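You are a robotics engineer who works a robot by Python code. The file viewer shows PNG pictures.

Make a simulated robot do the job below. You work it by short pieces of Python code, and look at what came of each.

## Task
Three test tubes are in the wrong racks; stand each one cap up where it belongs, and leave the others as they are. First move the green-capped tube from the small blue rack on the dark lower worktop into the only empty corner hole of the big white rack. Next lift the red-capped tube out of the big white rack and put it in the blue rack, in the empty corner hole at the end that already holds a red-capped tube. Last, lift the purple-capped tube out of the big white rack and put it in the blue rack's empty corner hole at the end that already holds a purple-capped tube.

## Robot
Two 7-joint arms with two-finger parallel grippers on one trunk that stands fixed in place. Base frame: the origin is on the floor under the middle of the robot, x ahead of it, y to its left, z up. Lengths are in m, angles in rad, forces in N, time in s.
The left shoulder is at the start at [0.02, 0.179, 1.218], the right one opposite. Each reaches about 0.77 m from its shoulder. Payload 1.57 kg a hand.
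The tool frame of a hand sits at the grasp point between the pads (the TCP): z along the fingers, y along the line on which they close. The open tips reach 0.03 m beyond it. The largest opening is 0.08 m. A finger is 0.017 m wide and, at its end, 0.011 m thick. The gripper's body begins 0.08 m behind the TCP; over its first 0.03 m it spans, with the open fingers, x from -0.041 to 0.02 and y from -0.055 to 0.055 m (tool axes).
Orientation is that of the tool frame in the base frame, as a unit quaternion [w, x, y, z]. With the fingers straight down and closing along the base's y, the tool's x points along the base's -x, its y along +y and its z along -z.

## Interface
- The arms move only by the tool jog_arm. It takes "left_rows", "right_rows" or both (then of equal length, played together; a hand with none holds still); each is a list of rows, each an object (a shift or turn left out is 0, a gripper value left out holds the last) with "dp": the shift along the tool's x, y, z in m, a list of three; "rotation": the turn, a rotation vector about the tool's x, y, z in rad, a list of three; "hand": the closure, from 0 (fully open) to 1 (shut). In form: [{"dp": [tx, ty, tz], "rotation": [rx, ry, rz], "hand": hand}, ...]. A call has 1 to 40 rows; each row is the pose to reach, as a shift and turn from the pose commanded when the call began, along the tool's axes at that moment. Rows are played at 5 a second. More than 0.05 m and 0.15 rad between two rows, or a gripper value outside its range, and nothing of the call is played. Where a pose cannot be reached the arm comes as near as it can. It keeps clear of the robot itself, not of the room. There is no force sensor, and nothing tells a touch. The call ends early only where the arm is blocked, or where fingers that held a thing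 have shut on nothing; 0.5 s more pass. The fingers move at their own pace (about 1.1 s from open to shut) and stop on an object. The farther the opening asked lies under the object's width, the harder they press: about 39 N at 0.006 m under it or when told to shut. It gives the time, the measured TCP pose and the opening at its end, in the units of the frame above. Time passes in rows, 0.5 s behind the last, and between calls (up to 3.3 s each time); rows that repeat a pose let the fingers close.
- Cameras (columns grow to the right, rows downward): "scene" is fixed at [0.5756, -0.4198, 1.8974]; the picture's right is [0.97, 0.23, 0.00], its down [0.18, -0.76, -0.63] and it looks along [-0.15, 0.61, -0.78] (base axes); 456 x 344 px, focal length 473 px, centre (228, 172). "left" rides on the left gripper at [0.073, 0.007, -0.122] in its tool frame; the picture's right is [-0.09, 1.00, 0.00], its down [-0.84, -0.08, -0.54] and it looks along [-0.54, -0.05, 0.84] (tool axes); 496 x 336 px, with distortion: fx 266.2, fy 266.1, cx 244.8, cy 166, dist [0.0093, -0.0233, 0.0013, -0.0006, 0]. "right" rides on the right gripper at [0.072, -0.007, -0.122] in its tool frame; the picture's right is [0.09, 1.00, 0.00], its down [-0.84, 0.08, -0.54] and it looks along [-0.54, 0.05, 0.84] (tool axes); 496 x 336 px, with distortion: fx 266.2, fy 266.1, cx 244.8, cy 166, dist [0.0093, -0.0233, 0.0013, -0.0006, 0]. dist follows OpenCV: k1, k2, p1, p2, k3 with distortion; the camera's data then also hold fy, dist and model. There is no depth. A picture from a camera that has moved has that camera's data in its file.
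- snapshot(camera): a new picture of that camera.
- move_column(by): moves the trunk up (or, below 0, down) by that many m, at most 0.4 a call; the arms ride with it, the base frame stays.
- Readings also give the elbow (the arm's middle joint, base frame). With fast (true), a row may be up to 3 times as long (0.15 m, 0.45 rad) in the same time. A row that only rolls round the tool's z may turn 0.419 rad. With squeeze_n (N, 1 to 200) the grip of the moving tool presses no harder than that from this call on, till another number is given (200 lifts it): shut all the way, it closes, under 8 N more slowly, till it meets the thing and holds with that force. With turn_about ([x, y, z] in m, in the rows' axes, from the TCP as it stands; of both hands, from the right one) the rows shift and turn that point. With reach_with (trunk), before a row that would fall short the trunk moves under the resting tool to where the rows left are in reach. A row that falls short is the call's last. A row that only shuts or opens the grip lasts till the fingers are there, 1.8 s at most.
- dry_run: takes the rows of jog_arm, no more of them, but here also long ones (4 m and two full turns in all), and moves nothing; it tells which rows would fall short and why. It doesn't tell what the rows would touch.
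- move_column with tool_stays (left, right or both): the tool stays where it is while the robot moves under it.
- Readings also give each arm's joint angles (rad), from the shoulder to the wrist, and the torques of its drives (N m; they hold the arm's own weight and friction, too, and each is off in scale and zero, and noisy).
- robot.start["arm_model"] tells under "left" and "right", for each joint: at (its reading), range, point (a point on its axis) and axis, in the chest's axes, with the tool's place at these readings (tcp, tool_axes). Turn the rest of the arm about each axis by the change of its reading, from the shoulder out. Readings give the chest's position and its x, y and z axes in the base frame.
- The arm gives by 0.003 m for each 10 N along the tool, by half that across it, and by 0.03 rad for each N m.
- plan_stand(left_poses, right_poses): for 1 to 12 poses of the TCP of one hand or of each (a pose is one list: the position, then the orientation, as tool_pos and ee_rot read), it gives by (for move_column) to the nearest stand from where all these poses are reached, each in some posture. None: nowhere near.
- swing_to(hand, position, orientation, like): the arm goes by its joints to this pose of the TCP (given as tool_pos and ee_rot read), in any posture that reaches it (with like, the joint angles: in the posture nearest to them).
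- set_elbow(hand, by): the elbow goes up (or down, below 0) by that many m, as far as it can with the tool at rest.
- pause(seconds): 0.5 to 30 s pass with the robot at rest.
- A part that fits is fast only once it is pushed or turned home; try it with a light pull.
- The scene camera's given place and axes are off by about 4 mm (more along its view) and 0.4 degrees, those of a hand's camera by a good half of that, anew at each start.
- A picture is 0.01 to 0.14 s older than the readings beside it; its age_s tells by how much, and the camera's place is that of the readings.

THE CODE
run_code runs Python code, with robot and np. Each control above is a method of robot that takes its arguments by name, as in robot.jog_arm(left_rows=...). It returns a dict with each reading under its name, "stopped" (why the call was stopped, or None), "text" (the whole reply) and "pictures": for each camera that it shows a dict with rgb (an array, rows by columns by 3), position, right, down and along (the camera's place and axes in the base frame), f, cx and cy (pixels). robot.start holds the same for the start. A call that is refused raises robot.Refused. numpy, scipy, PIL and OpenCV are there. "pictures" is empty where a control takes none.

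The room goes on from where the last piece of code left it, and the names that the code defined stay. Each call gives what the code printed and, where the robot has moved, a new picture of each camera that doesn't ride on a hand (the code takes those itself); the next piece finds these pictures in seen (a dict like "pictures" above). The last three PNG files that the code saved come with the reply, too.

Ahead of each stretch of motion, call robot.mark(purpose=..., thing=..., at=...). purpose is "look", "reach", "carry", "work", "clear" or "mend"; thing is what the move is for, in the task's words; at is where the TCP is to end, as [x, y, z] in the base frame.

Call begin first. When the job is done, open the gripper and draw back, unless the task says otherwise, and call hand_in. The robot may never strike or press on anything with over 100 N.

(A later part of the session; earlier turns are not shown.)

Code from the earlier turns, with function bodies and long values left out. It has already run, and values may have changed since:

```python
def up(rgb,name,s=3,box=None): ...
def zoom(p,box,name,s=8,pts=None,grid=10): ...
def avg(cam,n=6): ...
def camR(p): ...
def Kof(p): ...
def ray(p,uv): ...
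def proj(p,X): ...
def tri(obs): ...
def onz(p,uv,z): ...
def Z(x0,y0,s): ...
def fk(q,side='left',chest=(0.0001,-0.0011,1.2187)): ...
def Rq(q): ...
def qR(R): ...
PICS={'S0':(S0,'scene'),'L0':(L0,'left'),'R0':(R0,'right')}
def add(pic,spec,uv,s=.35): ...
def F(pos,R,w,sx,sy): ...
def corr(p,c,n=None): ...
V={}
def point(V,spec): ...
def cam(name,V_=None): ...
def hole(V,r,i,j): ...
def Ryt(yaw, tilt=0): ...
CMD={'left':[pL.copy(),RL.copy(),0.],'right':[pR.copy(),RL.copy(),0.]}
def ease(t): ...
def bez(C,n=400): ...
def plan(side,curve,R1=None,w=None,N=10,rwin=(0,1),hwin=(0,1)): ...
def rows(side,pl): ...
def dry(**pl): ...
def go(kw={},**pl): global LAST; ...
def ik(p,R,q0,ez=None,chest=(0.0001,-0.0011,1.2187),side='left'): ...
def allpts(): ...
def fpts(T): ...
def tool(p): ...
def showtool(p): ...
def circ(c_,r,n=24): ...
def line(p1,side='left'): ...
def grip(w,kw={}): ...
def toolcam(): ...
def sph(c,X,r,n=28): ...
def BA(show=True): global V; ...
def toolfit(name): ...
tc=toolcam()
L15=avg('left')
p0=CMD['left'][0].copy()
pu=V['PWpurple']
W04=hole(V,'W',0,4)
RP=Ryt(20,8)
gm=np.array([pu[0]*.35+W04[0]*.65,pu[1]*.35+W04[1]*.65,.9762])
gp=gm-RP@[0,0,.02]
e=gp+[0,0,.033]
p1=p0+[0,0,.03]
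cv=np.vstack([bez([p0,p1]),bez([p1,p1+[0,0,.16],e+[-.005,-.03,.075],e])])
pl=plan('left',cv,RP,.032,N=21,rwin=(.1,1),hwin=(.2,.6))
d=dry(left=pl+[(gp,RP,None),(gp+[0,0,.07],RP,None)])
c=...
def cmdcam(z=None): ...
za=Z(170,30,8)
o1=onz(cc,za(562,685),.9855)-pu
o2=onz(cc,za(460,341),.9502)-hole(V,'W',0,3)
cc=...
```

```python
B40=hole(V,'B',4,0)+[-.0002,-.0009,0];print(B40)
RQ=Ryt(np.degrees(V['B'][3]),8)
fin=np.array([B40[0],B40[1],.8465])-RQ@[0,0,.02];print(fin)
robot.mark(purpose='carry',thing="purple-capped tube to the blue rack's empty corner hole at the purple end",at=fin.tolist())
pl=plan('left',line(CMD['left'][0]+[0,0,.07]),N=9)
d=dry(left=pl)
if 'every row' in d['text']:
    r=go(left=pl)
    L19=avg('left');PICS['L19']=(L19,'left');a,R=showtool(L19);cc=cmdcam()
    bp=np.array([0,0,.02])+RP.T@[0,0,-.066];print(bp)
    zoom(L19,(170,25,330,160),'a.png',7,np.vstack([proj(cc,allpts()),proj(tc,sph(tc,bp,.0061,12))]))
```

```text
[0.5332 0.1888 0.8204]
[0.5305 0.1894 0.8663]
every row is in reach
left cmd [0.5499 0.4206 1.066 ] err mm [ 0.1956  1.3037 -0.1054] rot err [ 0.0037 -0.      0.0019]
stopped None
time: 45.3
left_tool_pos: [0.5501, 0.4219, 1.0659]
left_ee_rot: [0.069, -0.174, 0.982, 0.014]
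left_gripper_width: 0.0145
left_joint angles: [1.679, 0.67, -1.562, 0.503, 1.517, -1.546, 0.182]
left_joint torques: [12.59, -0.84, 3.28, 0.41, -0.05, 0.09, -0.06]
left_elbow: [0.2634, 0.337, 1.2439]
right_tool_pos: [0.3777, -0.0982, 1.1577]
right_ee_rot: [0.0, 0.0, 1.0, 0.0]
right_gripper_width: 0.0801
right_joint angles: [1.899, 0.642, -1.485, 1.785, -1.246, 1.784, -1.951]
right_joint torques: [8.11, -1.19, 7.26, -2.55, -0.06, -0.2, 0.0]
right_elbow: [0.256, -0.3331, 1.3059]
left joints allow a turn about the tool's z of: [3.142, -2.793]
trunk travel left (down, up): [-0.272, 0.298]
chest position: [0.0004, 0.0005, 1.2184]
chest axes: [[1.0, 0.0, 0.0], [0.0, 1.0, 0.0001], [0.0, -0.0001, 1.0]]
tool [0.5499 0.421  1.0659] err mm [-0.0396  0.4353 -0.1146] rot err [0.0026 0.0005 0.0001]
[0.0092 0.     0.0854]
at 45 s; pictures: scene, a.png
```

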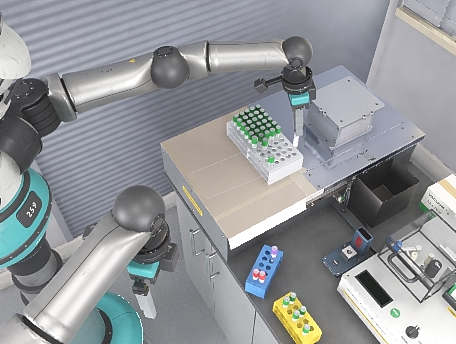

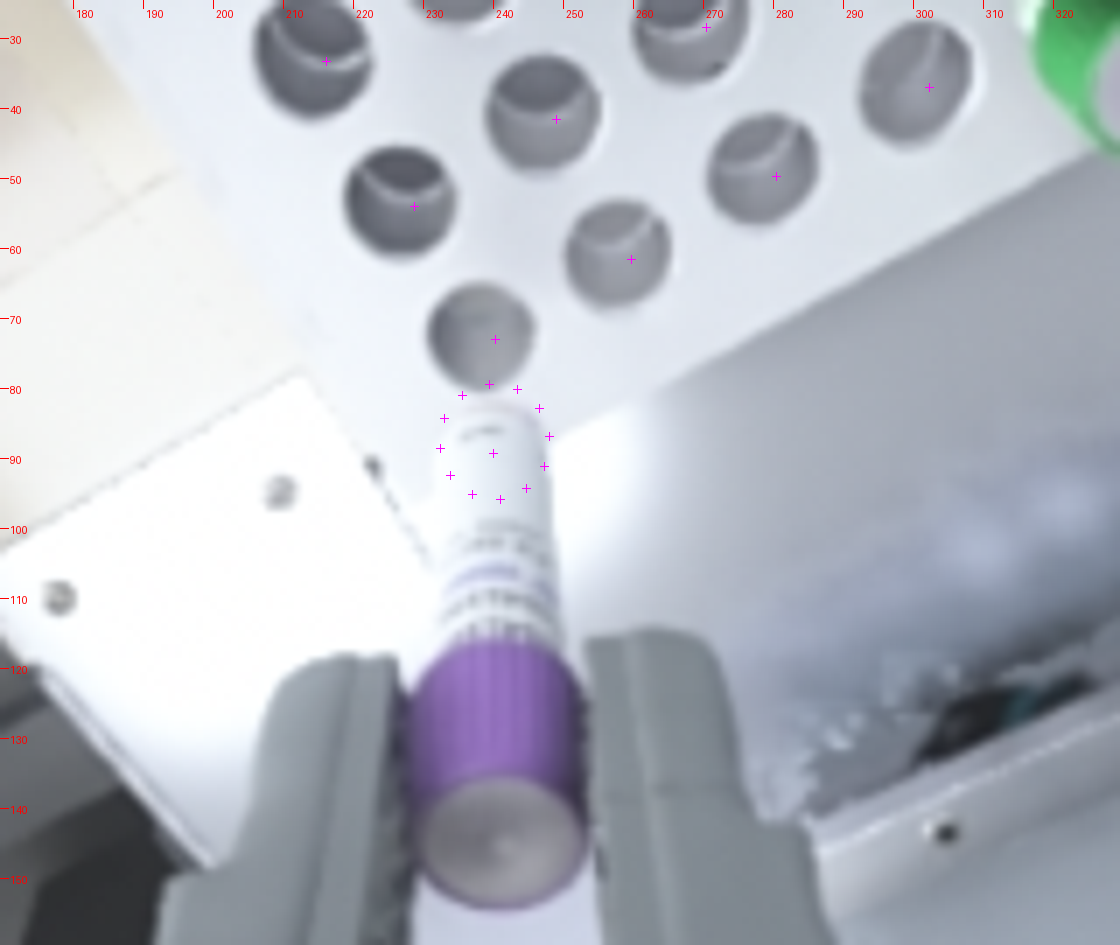

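```python
def plane(c,u1,u2):
    o,d1=ray(c,u1);_,d2=ray(c,u2);n=np.cross(d1,d2);n/=np.linalg.norm(n);return n,n@o
def hit(c,u,pl_): 
    o,d=ray(c,u);return o+d*(pl_[1]-pl_[0]@o)/(pl_[0]@d)
f25=Z(0,0,2.5);s9=Z(215,175,9)
lipP=plane(cam('S0'),s9(142,678),s9(822,308));topP=plane(cam('S0'),s9(120,572),s9(815,205))
lip=[hit(cam('L2'),f25(*u),lipP) for u in[(531,0),(800,157),(1205,392)]];top=[hit(cam('L2'),f25(*u),topP) for u in[(660,0),(1240,352)]]
print(lip,top)
dl=lip[-1]-lip[0];dl[2]=0;dl/=np.linalg.norm(dl);nl=np.array([dl[1],-dl[0],0])
A2=np.array([lip[1]@nl,lip[1][2]]);B2=np.array([top[0]@nl,max(top[0][2],.901)]);print(A2,B2,B40@nl)
def clear(Xs):
    Y=np.c_[Xs@nl,Xs[:,2]];out=[]
    for s0,s1 in[(A2,B2),(B2,B2-[.5,0])]:
        t=np.clip((Y-s0)@(s1-s0)/((s1-s0)@(s1-s0)),0,1);out.append(np.linalg.norm(Y-s0-t[:,None]*(s1-s0),axis=1))
    return np.min(out)
def body(w,tube=True):
    P_=[]
    for z in np.arange(-.11,.0301,.002):
        hx,th=(.0085,.011) if z>.004 else ((.011,.018) if z>-.05 else (.014,.026))
        if z<-.08: P_+=[[x,y,z] for x in(-.041,.02) for y in(-.055,.055)]
        else: P_+=[[sx*hx,sy*(w/2+th),z] for sx in(1,-1) for sy in(1,-1)]
    if tube: P_+=[np.array([0,0,.02])+RP.T@[0,0,-t]+[.006,.003,0] for t in np.arange(0,.074,.002)]
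    return np.array(P_)
e=fin+[0,0,.056];e1=e+[0,0,.035];p0=CMD['left'][0].copy()
cv=np.vstack([bez([p0,p0+[0,-.03,.045],e+[0.004,-.004,.2],e1]),bez([e1,e])]);print(cv[:400:40])
print([round(clear(p+body(.015)@R.T),3) for p,R,h in plan('left',cv,RQ,N=40,rwin=(0,.8))])
for w in(.015,.022,.028): print(w,[round(clear(fin+[0,0,z]+body(w,False)@RQ.T),4) for z in(0,.02,.04)])
pl=plan('left',cv,RQ,N=19,rwin=(0,.8));dry(left=pl+[(fin,RQ,None)])
```

```text
[array([0.4546, 0.1587, 0.8633]), array([0.5056, 0.2086, 0.8648]), array([0.6105, 0.3133, 0.8652])] [array([0.4624, 0.1832, 0.9019]), array([0.5706, 0.292 , 0.8996])]
[0.2079 0.8648] [0.1955 0.9019] 0.2414519783999558
[[0.5499 0.4206 1.066 ]
 [0.5495 0.4067 1.0784]
 [0.5483 0.3845 1.0879]
 [0.5465 0.3564 1.0936]
 [0.5442 0.3248 1.0947]
 [0.5417 0.2918 1.0903]
 [0.539  0.2599 1.0796]
 [0.5364 0.2314 1.0617]
 [0.534  0.2086 1.0357]
 [0.532  0.1938 1.0008]]
[np.float64(0.073), np.float64(0.074), np.float64(0.075), np.float64(0.077), np.float64(0.079), np.float64(0.081), np.float64(0.084), np.float64(0.087), np.float64(0.09), np.float64(0.093), np.float64(0.095), np.float64(0.097), np.float64(0.099), np.float64(0.1), np.float64(0.1), np.float64(0.099), np.float64(0.097), np.float64(0.094), np.float64(0.089), np.float64(0.082), np.float64(0.074), np.float64(0.065), np.float64(0.056), np.float64(0.048), np.float64(0.042), np.float64(0.038), np.float64(0.036), np.float64(0.033), np.float64(0.03), np.float64(0.028), np.float64(0.027), np.float64(0.027), np.float64(0.027), np.float64(0.027), np.float64(0.027), np.float64(0.027), np.float64(0.027), np.float64(0.026), np.float64(0.026), np.float64(0.025)]
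0.015 [np.float64(0.0083), np.float64(0.0138), np.float64(0.0202)]
0.022 [np.float64(0.0065), np.float64(0.012), np.float64(0.0184)]
0.028 [np.float64(0.0049), np.float64(0.0105), np.float64(0.0168)]
every row is in reach
at 45 s; pictures: scene
```

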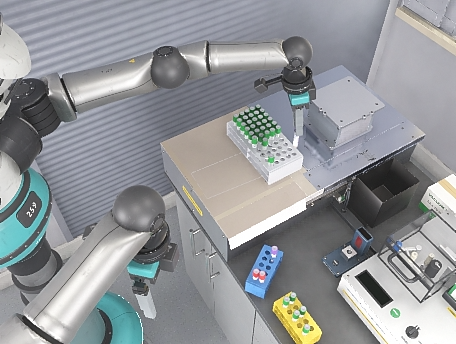

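```python
cv=np.vstack([bez([p0,p0+[0,-.03,.04],e+[0,0,.18],e1]),bez([e1,e])])
r=go(left=plan('left',cv,RQ,N=19,rwin=(0,.85)))
L20=avg('left');PICS['L20']=(L20,'left');a,R=showtool(L20);cc=cmdcam()
zoom(L20,(125,15,305,160),'a.png',7,np.vstack([proj(cc,allpts())]))
zoom(L20,(212,60,267,115),'b.png',16,proj(tc,sph(tc,bp,.0061,16)))
S20=avg('scene');PICS['S20']=(S20,'scene');zoom(S20,(230,210,310,290),'c.png',12,proj(cam('S20'),sph(cam('S20'),a+R@bp,.006,10)+[B40]))
```

```text
left cmd [0.5305 0.1894 0.9223] err mm [1.0848 0.5186 0.7946] rot err [-0.0025  0.0009  0.0018]
stopped None
time: 49.4
left_tool_pos: [0.5316, 0.1899, 0.9231]
left_ee_rot: [0.069, 0.11, 0.991, -0.009]
left_gripper_width: 0.0145
left_joint angles: [1.422, 0.62, -1.618, 1.223, 1.449, -1.276, 0.401]
left_joint torques: [12.29, 0.29, 5.43, 0.65, -0.16, 0.14, -0.01]
left_elbow: [0.2712, 0.3244, 1.1743]
right_tool_pos: [0.3775, -0.0981, 1.1578]
right_ee_rot: [0.0, 0.0, 1.0, 0.0]
right_gripper_width: 0.0801
right_joint angles: [1.904, 0.641, -1.482, 1.782, -1.243, 1.789, -1.953]
right_joint torques: [8.12, -1.41, 7.23, -2.44, -0.06, -0.2, -0.01]
right_elbow: [0.2555, -0.3321, 1.2976]
left joints allow a turn about the tool's z of: [3.316, -2.618]
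trunk travel left (down, up): [-0.272, 0.298]
chest position: [-0.0003, 0.0008, 1.216]
chest axes: [[1.0, 0.0, 0.0], [0.0, 1.0, 0.0], [0.0, 0.0, 1.0]]
tool [0.5315 0.1888 0.9226] err mm [ 0.9406 -0.6096  0.322 ] rot err [-0.0036  0.0016 -0.0008]
at 49 s; pictures: scene, a.png, b.png, c.png
```

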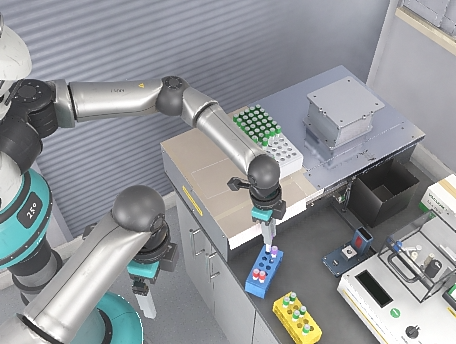

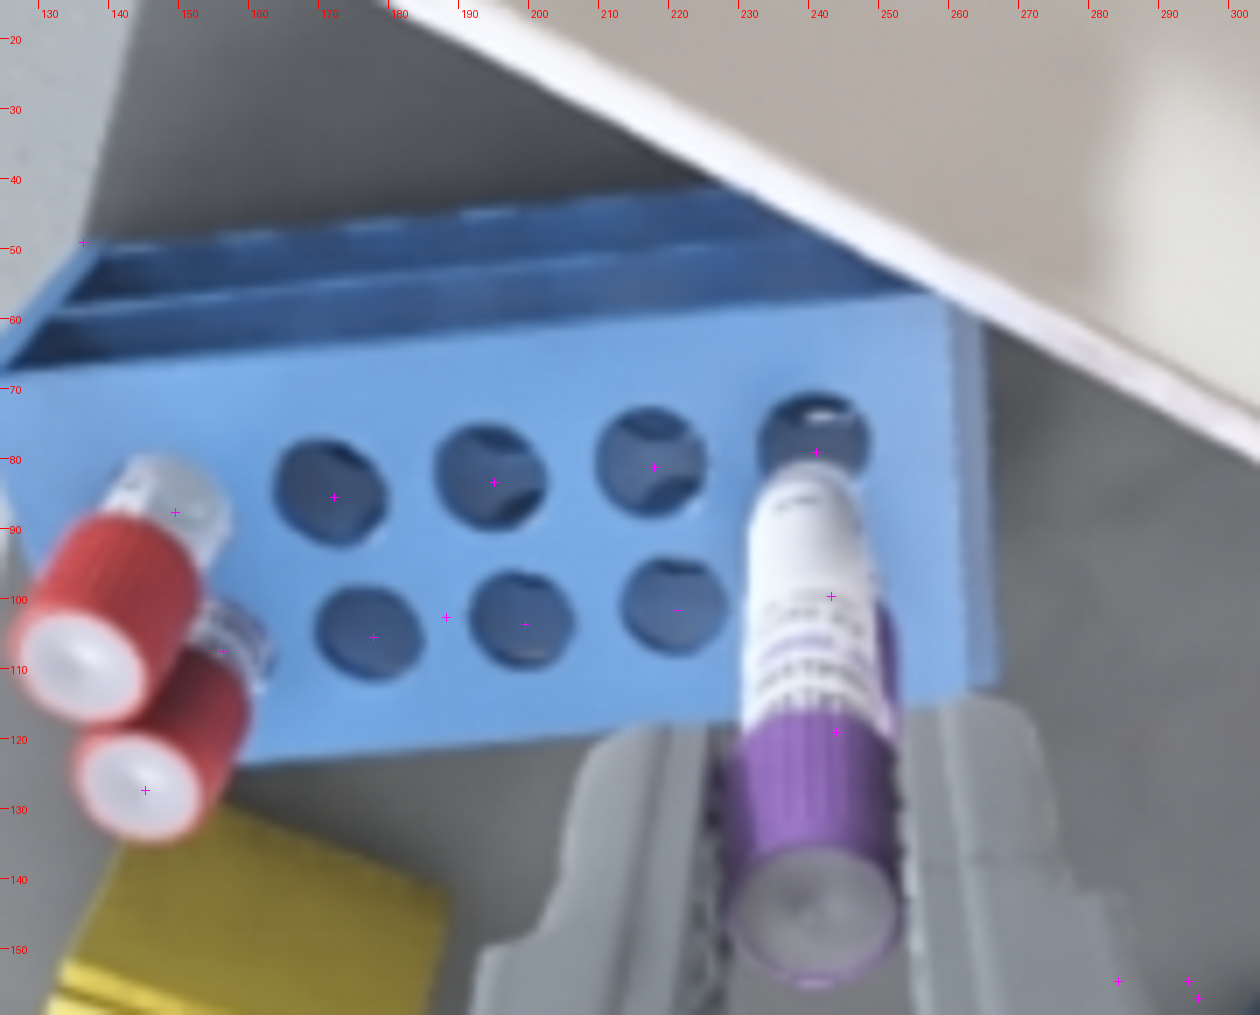

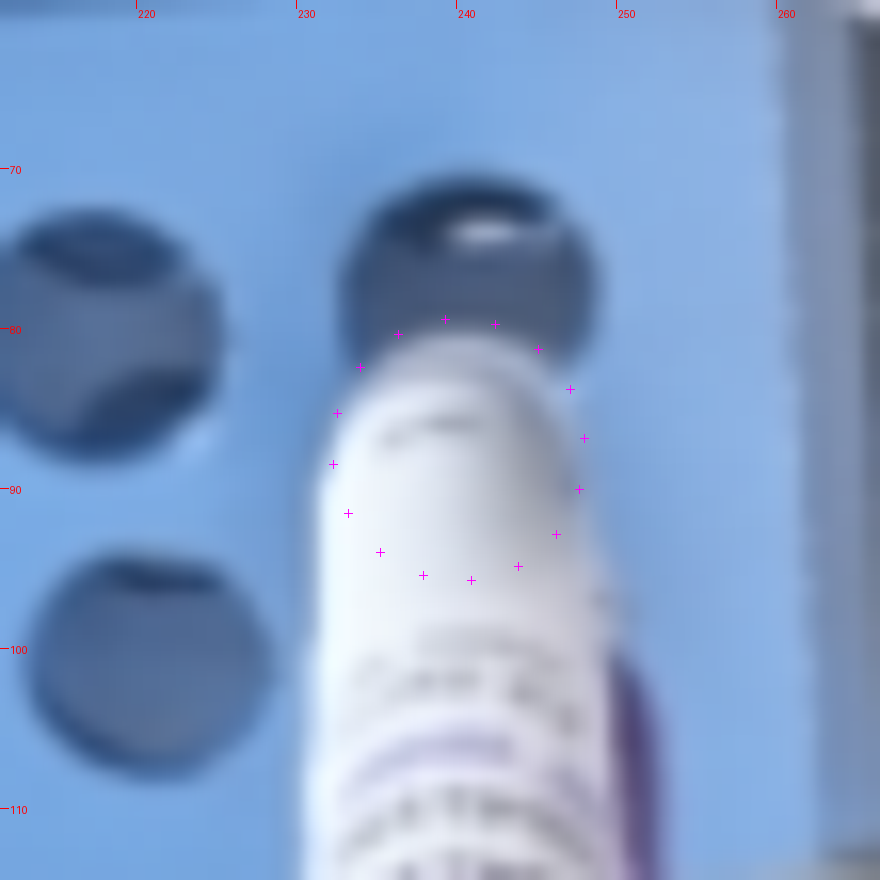

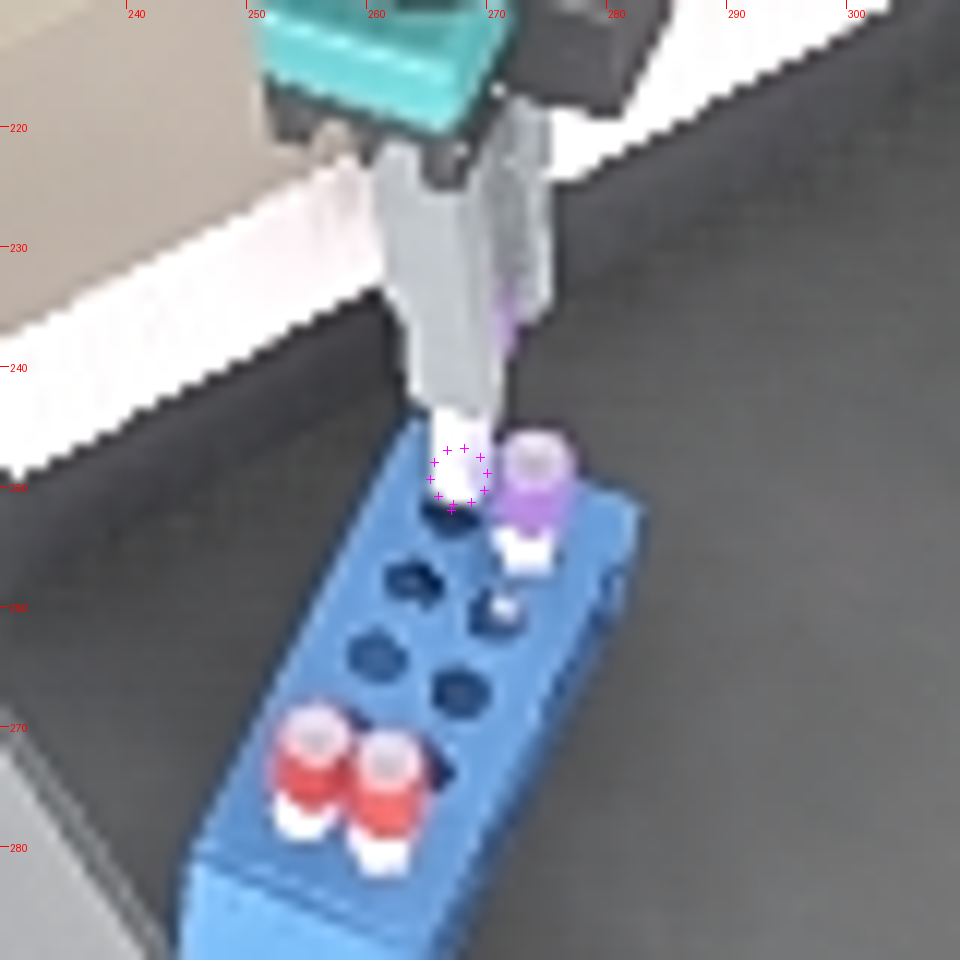

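```python
zz=Z(212,60,16)
h=onz(cc,zz(468,288),.8204-.0004);print('hole',h)
for dz in(.064,.066,.068):
    b=onz(cc,(239.9,88.4),.8465+.056-dz);print(b,'shift mm',(h-b)*1e3)
print('cap',onz(cc,Z(125,15,7)(816,912),.8465+.056+.009))
```

```text
hole [0.5321 0.1897 0.82  ]
[0.5328 0.1887 0.8385] shift mm [ -0.6912   1.063  -18.5   ]
[0.5337 0.1884 0.8365] shift mm [ -1.5591   1.3435 -16.5   ]
[0.5346 0.1881 0.8345] shift mm [ -2.427   1.624 -14.5  ]
cap [0.5331 0.1889 0.9115]
at 49 s; pictures: none, as the robot has not moved
```

```python
p0=CMD['left'][0].copy();e=p0+[-.0010,.0009,-.0235]
r=go(left=plan('left',bez([p0,[e[0],e[1],p0[2]-.003],[e[0],e[1],p0[2]-.008],e]),N=6))
L21=avg('left');PICS['L21']=(L21,'left');a,R=showtool(L21);cc=cmdcam()
zoom(L21,(125,15,305,160),'a.png',7,np.vstack([proj(cc,allpts())]))
```

```text
left cmd [0.5295 0.1903 0.8988] err mm [0.4848 0.0186 0.2946] rot err [-0.0025  0.0009  0.0018]
stopped None
time: 50.9
left_tool_pos: [0.53, 0.1903, 0.8991]
left_ee_rot: [0.069, 0.11, 0.991, -0.009]
left_gripper_width: 0.0145
left_joint angles: [1.382, 0.607, -1.646, 1.197, 1.44, -1.216, 0.398]
left_joint torques: [12.22, 0.44, 5.66, 0.92, -0.1, 0.11, -0.02]
left_elbow: [0.2698, 0.3223, 1.1683]
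right_tool_pos: [0.3776, -0.0982, 1.1578]
right_ee_rot: [0.0, 0.0, 1.0, 0.0]
right_gripper_width: 0.0801
right_joint angles: [1.899, 0.644, -1.485, 1.789, -1.248, 1.784, -1.951]
right_joint torques: [8.22, -1.33, 7.22, -2.51, -0.06, -0.2, 0.0]
right_elbow: [0.2565, -0.3306, 1.302]
left joints allow a turn about the tool's z of: [3.316, -2.618]
trunk travel left (down, up): [-0.272, 0.298]
chest position: [0.0002, 0.0003, 1.219]
chest axes: [[1.0, 0.0, 0.0], [0.0, 1.0, 0.0], [0.0, 0.0, 1.0]]
tool [0.529  0.1902 0.8984] err mm [-0.5085 -0.0835 -0.422 ] rot err [-0.0035  0.0022 -0.0005]
at 51 s; pictures: scene, a.png
```

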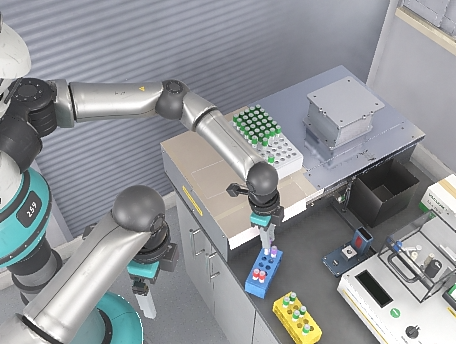

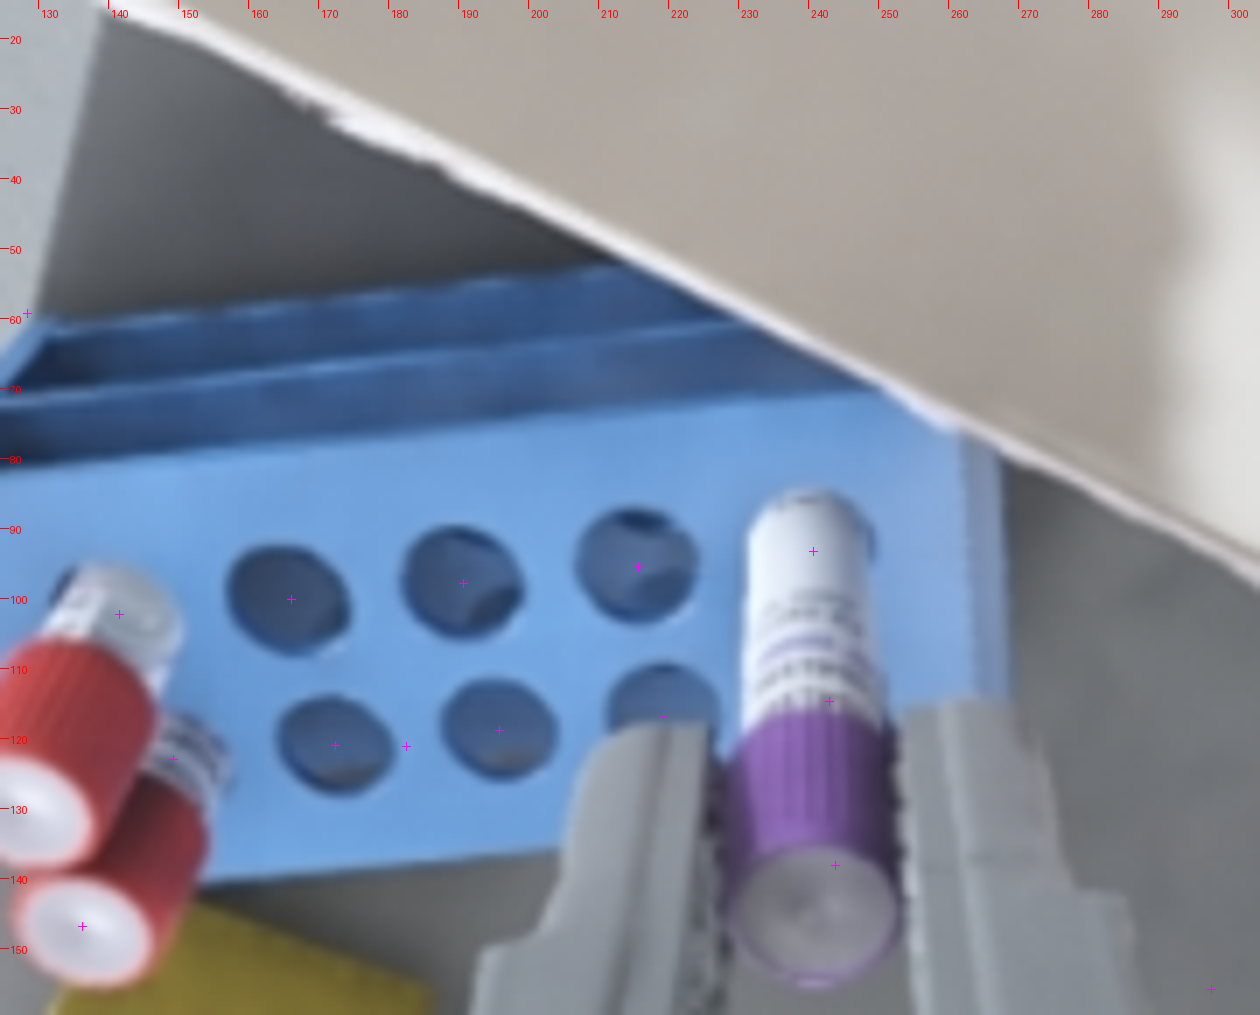

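```python
r=go(left=plan('left',line([.5298,.1902,.8655]),N=7))
L22=avg('left');PICS['L22']=(L22,'left');a,R=showtool(L22);cc=cmdcam()
zoom(L22,(115,50,315,200),'a.png',6,np.vstack([proj(cc,allpts())]))
R22=avg('right');zoom(R22,(320,110,430,200),'b.png',10)
```

```text
left cmd [0.5298 0.1902 0.8655] err mm [ 0.9 -0.5  1. ] rot err [-0.0025  0.0009  0.0018]
stopped None
time: 52.7
left_tool_pos: [0.5307, 0.1897, 0.8665]
left_ee_rot: [0.069, 0.11, 0.991, -0.009]
left_gripper_width: 0.0145
left_joint angles: [1.318, 0.571, -1.648, 1.122, 1.417, -1.159, 0.37]
left_joint torques: [11.96, 0.84, 4.97, 0.53, 0.01, 0.19, -0.06]
left_elbow: [0.2727, 0.3121, 1.1533]
right_tool_pos: [0.3775, -0.0981, 1.1579]
right_ee_rot: [0.0, 0.0, 1.0, 0.0]
right_gripper_width: 0.0801
right_joint angles: [1.899, 0.644, -1.485, 1.789, -1.248, 1.784, -1.951]
right_joint torques: [8.05, -1.3, 7.28, -2.49, -0.05, -0.2, -0.01]
right_elbow: [0.2565, -0.3306, 1.302]
left joints allow a turn about the tool's z of: [3.316, -2.618]
trunk travel left (down, up): [-0.272, 0.298]
chest position: [0.0002, 0.0003, 1.219]
chest axes: [[1.0, 0.0, 0.0], [0.0, 1.0, 0.0], [0.0, 0.0, 1.0]]
tool [0.5306 0.1895 0.8652] err mm [ 0.8342 -0.7385 -0.3114] rot err [-0.0015  0.0026 -0.0012]
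at 53 s; pictures: scene, a.png, b.png
```

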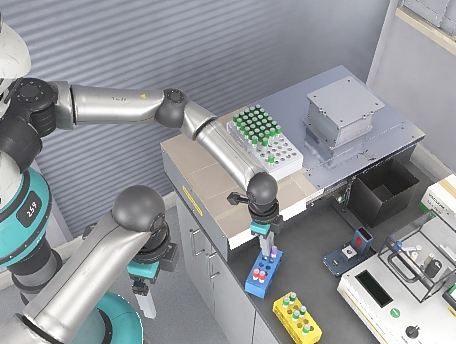

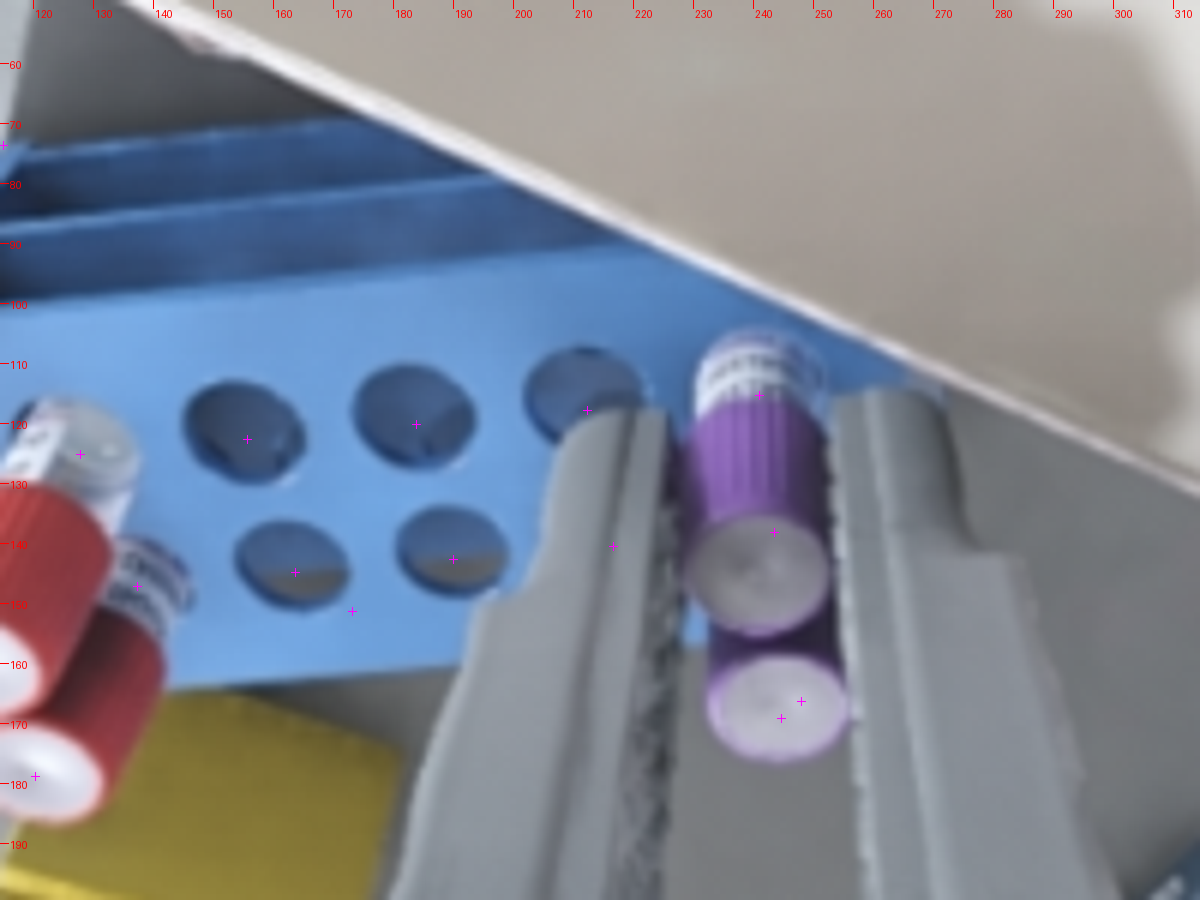

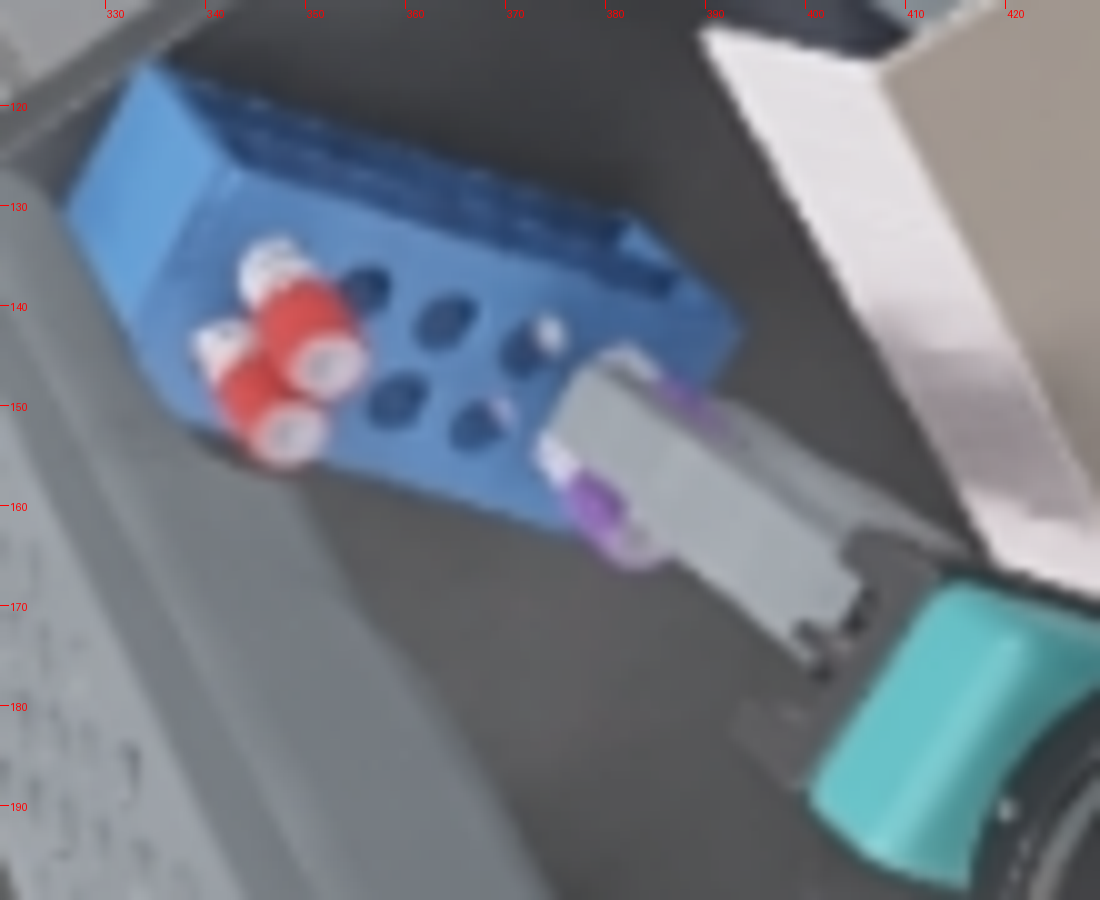

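```python
p0=CMD['left'][0].copy();p1=p0+[0,0,.07];e=np.array([.50,.215,1.08])
robot.mark(purpose='clear',thing='purple-capped tube',at=e.tolist())
r=grip(.024)
if r['left_gripper_width']>.021:
    cv=np.vstack([bez([p0,p1]),bez([p1,p1+[0,0,.08],e])])
    r=go(left=plan('left',cv,RQ,.08,N=14,hwin=(.4,.98)))
L23=avg('left');PICS['L23']=(L23,'left');up(L23['rgb'],'a.png',2.5)
S23=avg('scene');PICS['S23']=(S23,'scene');zoom(S23,(205,95,345,344),'b.png',5)
R23=avg('right');PICS['R23']=(R23,'right');zoom(R23,(320,110,410,190),'c.png',12,proj(cam('R23'),[hole(V,'B',i,j)+[-.0003,-.0008,.0345] for i in(0,4) for j in(0,1)]))
```

```text
left cmd [0.5298 0.1902 0.8655] err mm [ 0.9 -0.5  1. ] rot err [-0.0025  0.0009  0.0018]
stopped None
time: 53.3
left_tool_pos: [0.5307, 0.1897, 0.8665]
left_ee_rot: [0.069, 0.11, 0.991, -0.009]
left_gripper_width: 0.0237
left_joint angles: [1.318, 0.571, -1.648, 1.122, 1.417, -1.159, 0.37]
left_joint torques: [12.13, 0.74, 4.92, 0.74, -0.05, 0.09, 0.05]
left_elbow: [0.2727, 0.3121, 1.1533]
right_tool_pos: [0.3775, -0.0981, 1.1578]
right_ee_rot: [0.0, 0.0, 1.0, 0.0]
right_gripper_width: 0.0801
right_joint angles: [1.899, 0.644, -1.485, 1.789, -1.248, 1.784, -1.951]
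right_joint torques: [8.1, -1.18, 7.26, -2.46, -0.07, -0.19, -0.02]
right_elbow: [0.2565, -0.3306, 1.302]
left joints allow a turn about the tool's z of: [3.316, -2.618]
trunk travel left (down, up): [-0.272, 0.298]
chest position: [0.0002, 0.0003, 1.219]
chest axes: [[1.0, 0.0, 0.0], [0.0, 1.0, 0.0], [0.0, 0.0, 1.0]]
left cmd [0.5   0.215 1.08 ] err mm [-0.9  0.5  0.9] rot err [-0.0045  0.0011  0.0017]
stopped None
time: 56.5
left_tool_pos: [0.4991, 0.2155, 1.0809]
left_ee_rot: [0.069, 0.11, 0.991, -0.01]
left_gripper_width: 0.0785
left_joint angles: [1.7, 0.782, -1.539, 1.44, 1.59, -1.576, 0.438]
left_joint torques: [11.64, -0.04, 6.31, -0.23, -0.04, 0.04, 0.02]
left_elbow: [0.2462, 0.3642, 1.2508]
right_tool_pos: [0.3775, -0.0982, 1.1579]
right_ee_rot: [0.0, 0.0, 1.0, 0.0]
right_gripper_width: 0.0801
right_joint angles: [1.895, 0.644, -1.487, 1.791, -1.25, 1.78, -1.95]
right_joint torques: [8.18, -1.37, 7.26, -2.47, -0.05, -0.2, 0.01]
right_elbow: [0.2546, -0.331, 1.3026]
left joints allow a turn about the tool's z of: [3.316, -2.443]
trunk travel left (down, up): [-0.272, 0.298]
chest position: [-0.0002, 0.0001, 1.2206]
chest axes: [[1.0, 0.0, 0.0], [0.0, 1.0, 0.0], [0.0, 0.0, 1.0]]
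at 57 s; pictures: scene, a.png, b.png, c.png
```

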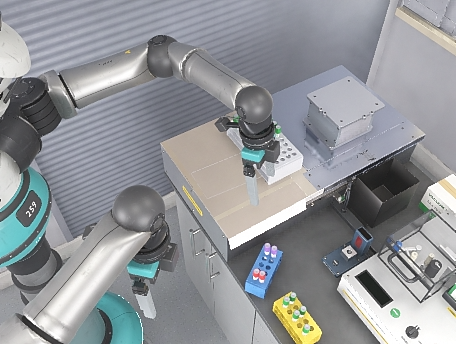

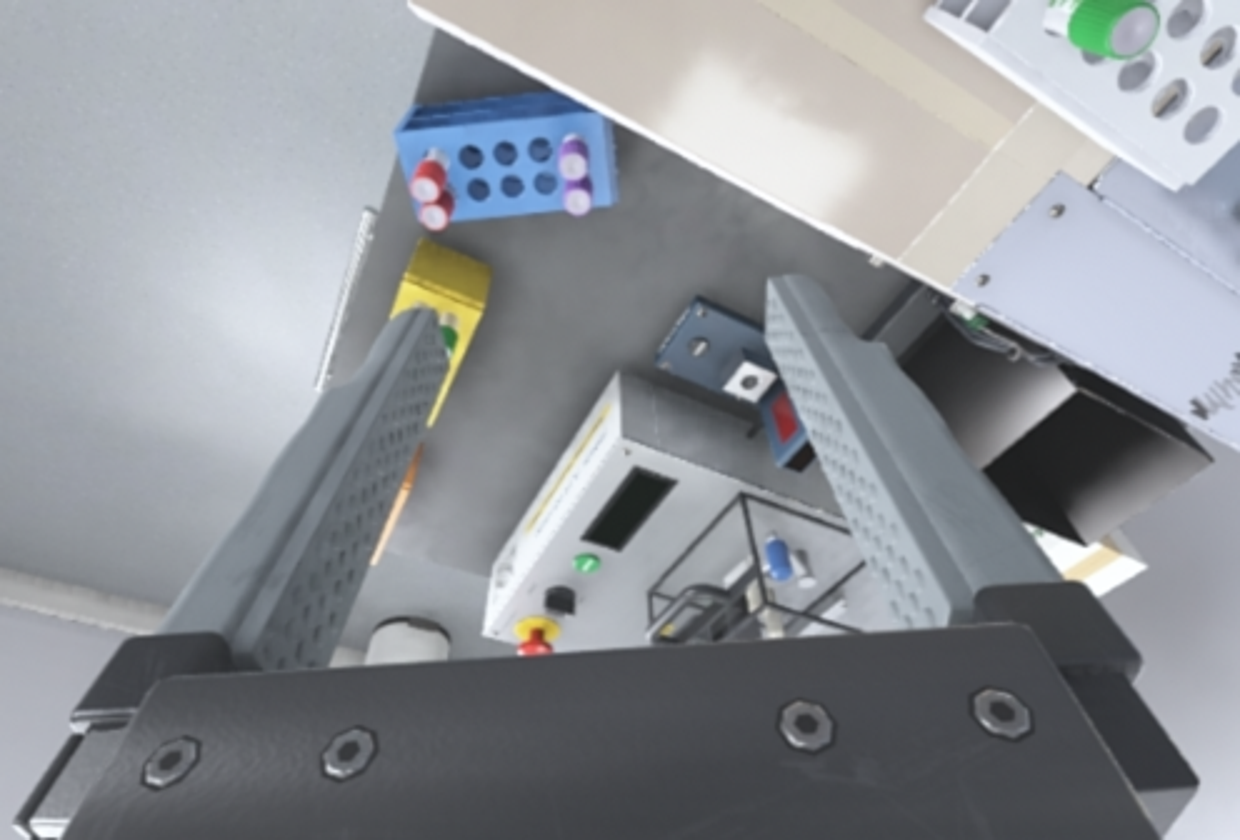

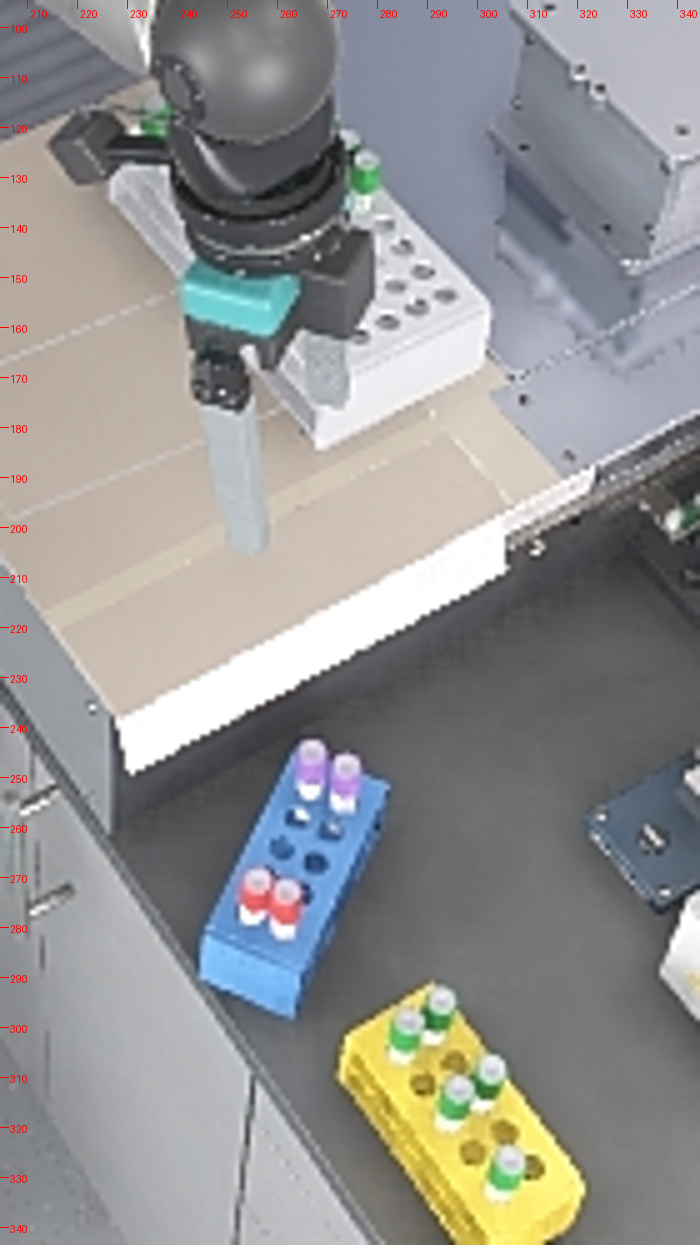

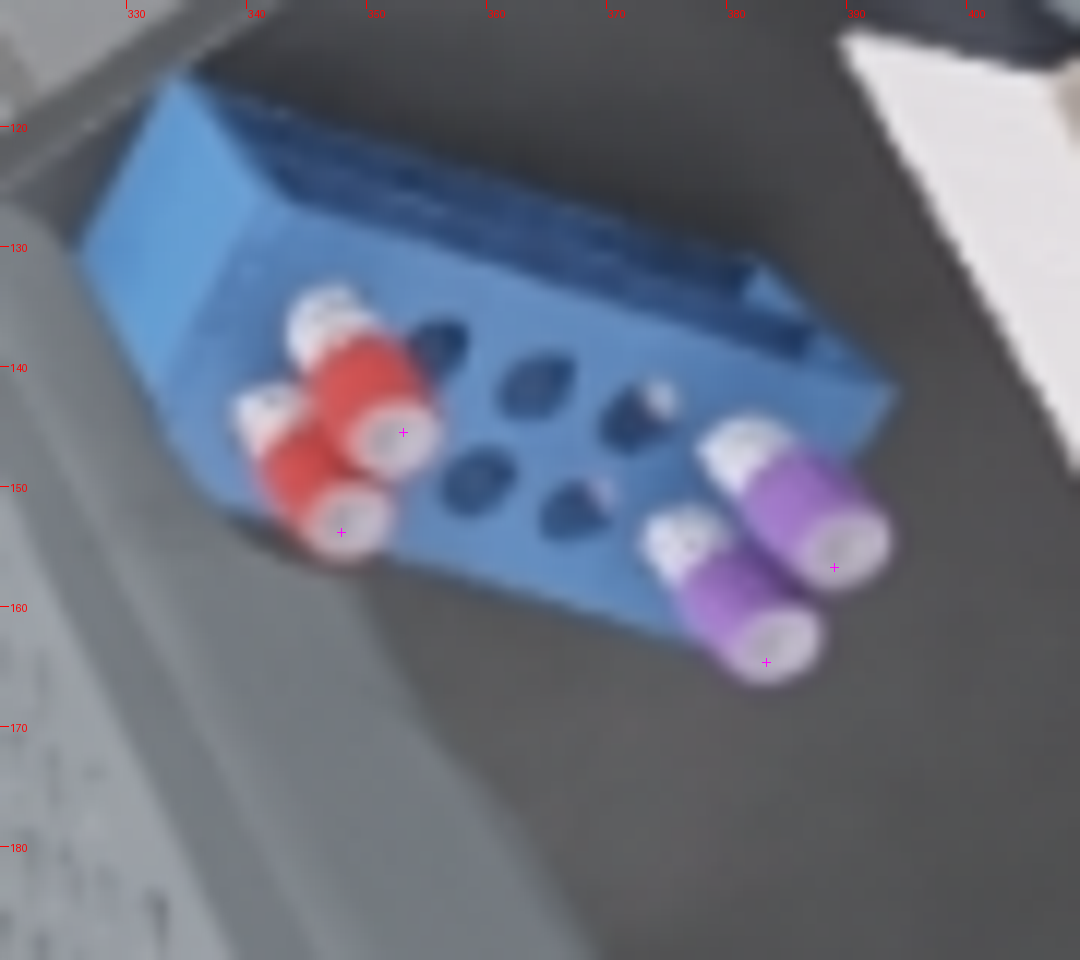

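Request:
hand_in()

```text
Handed in.
```

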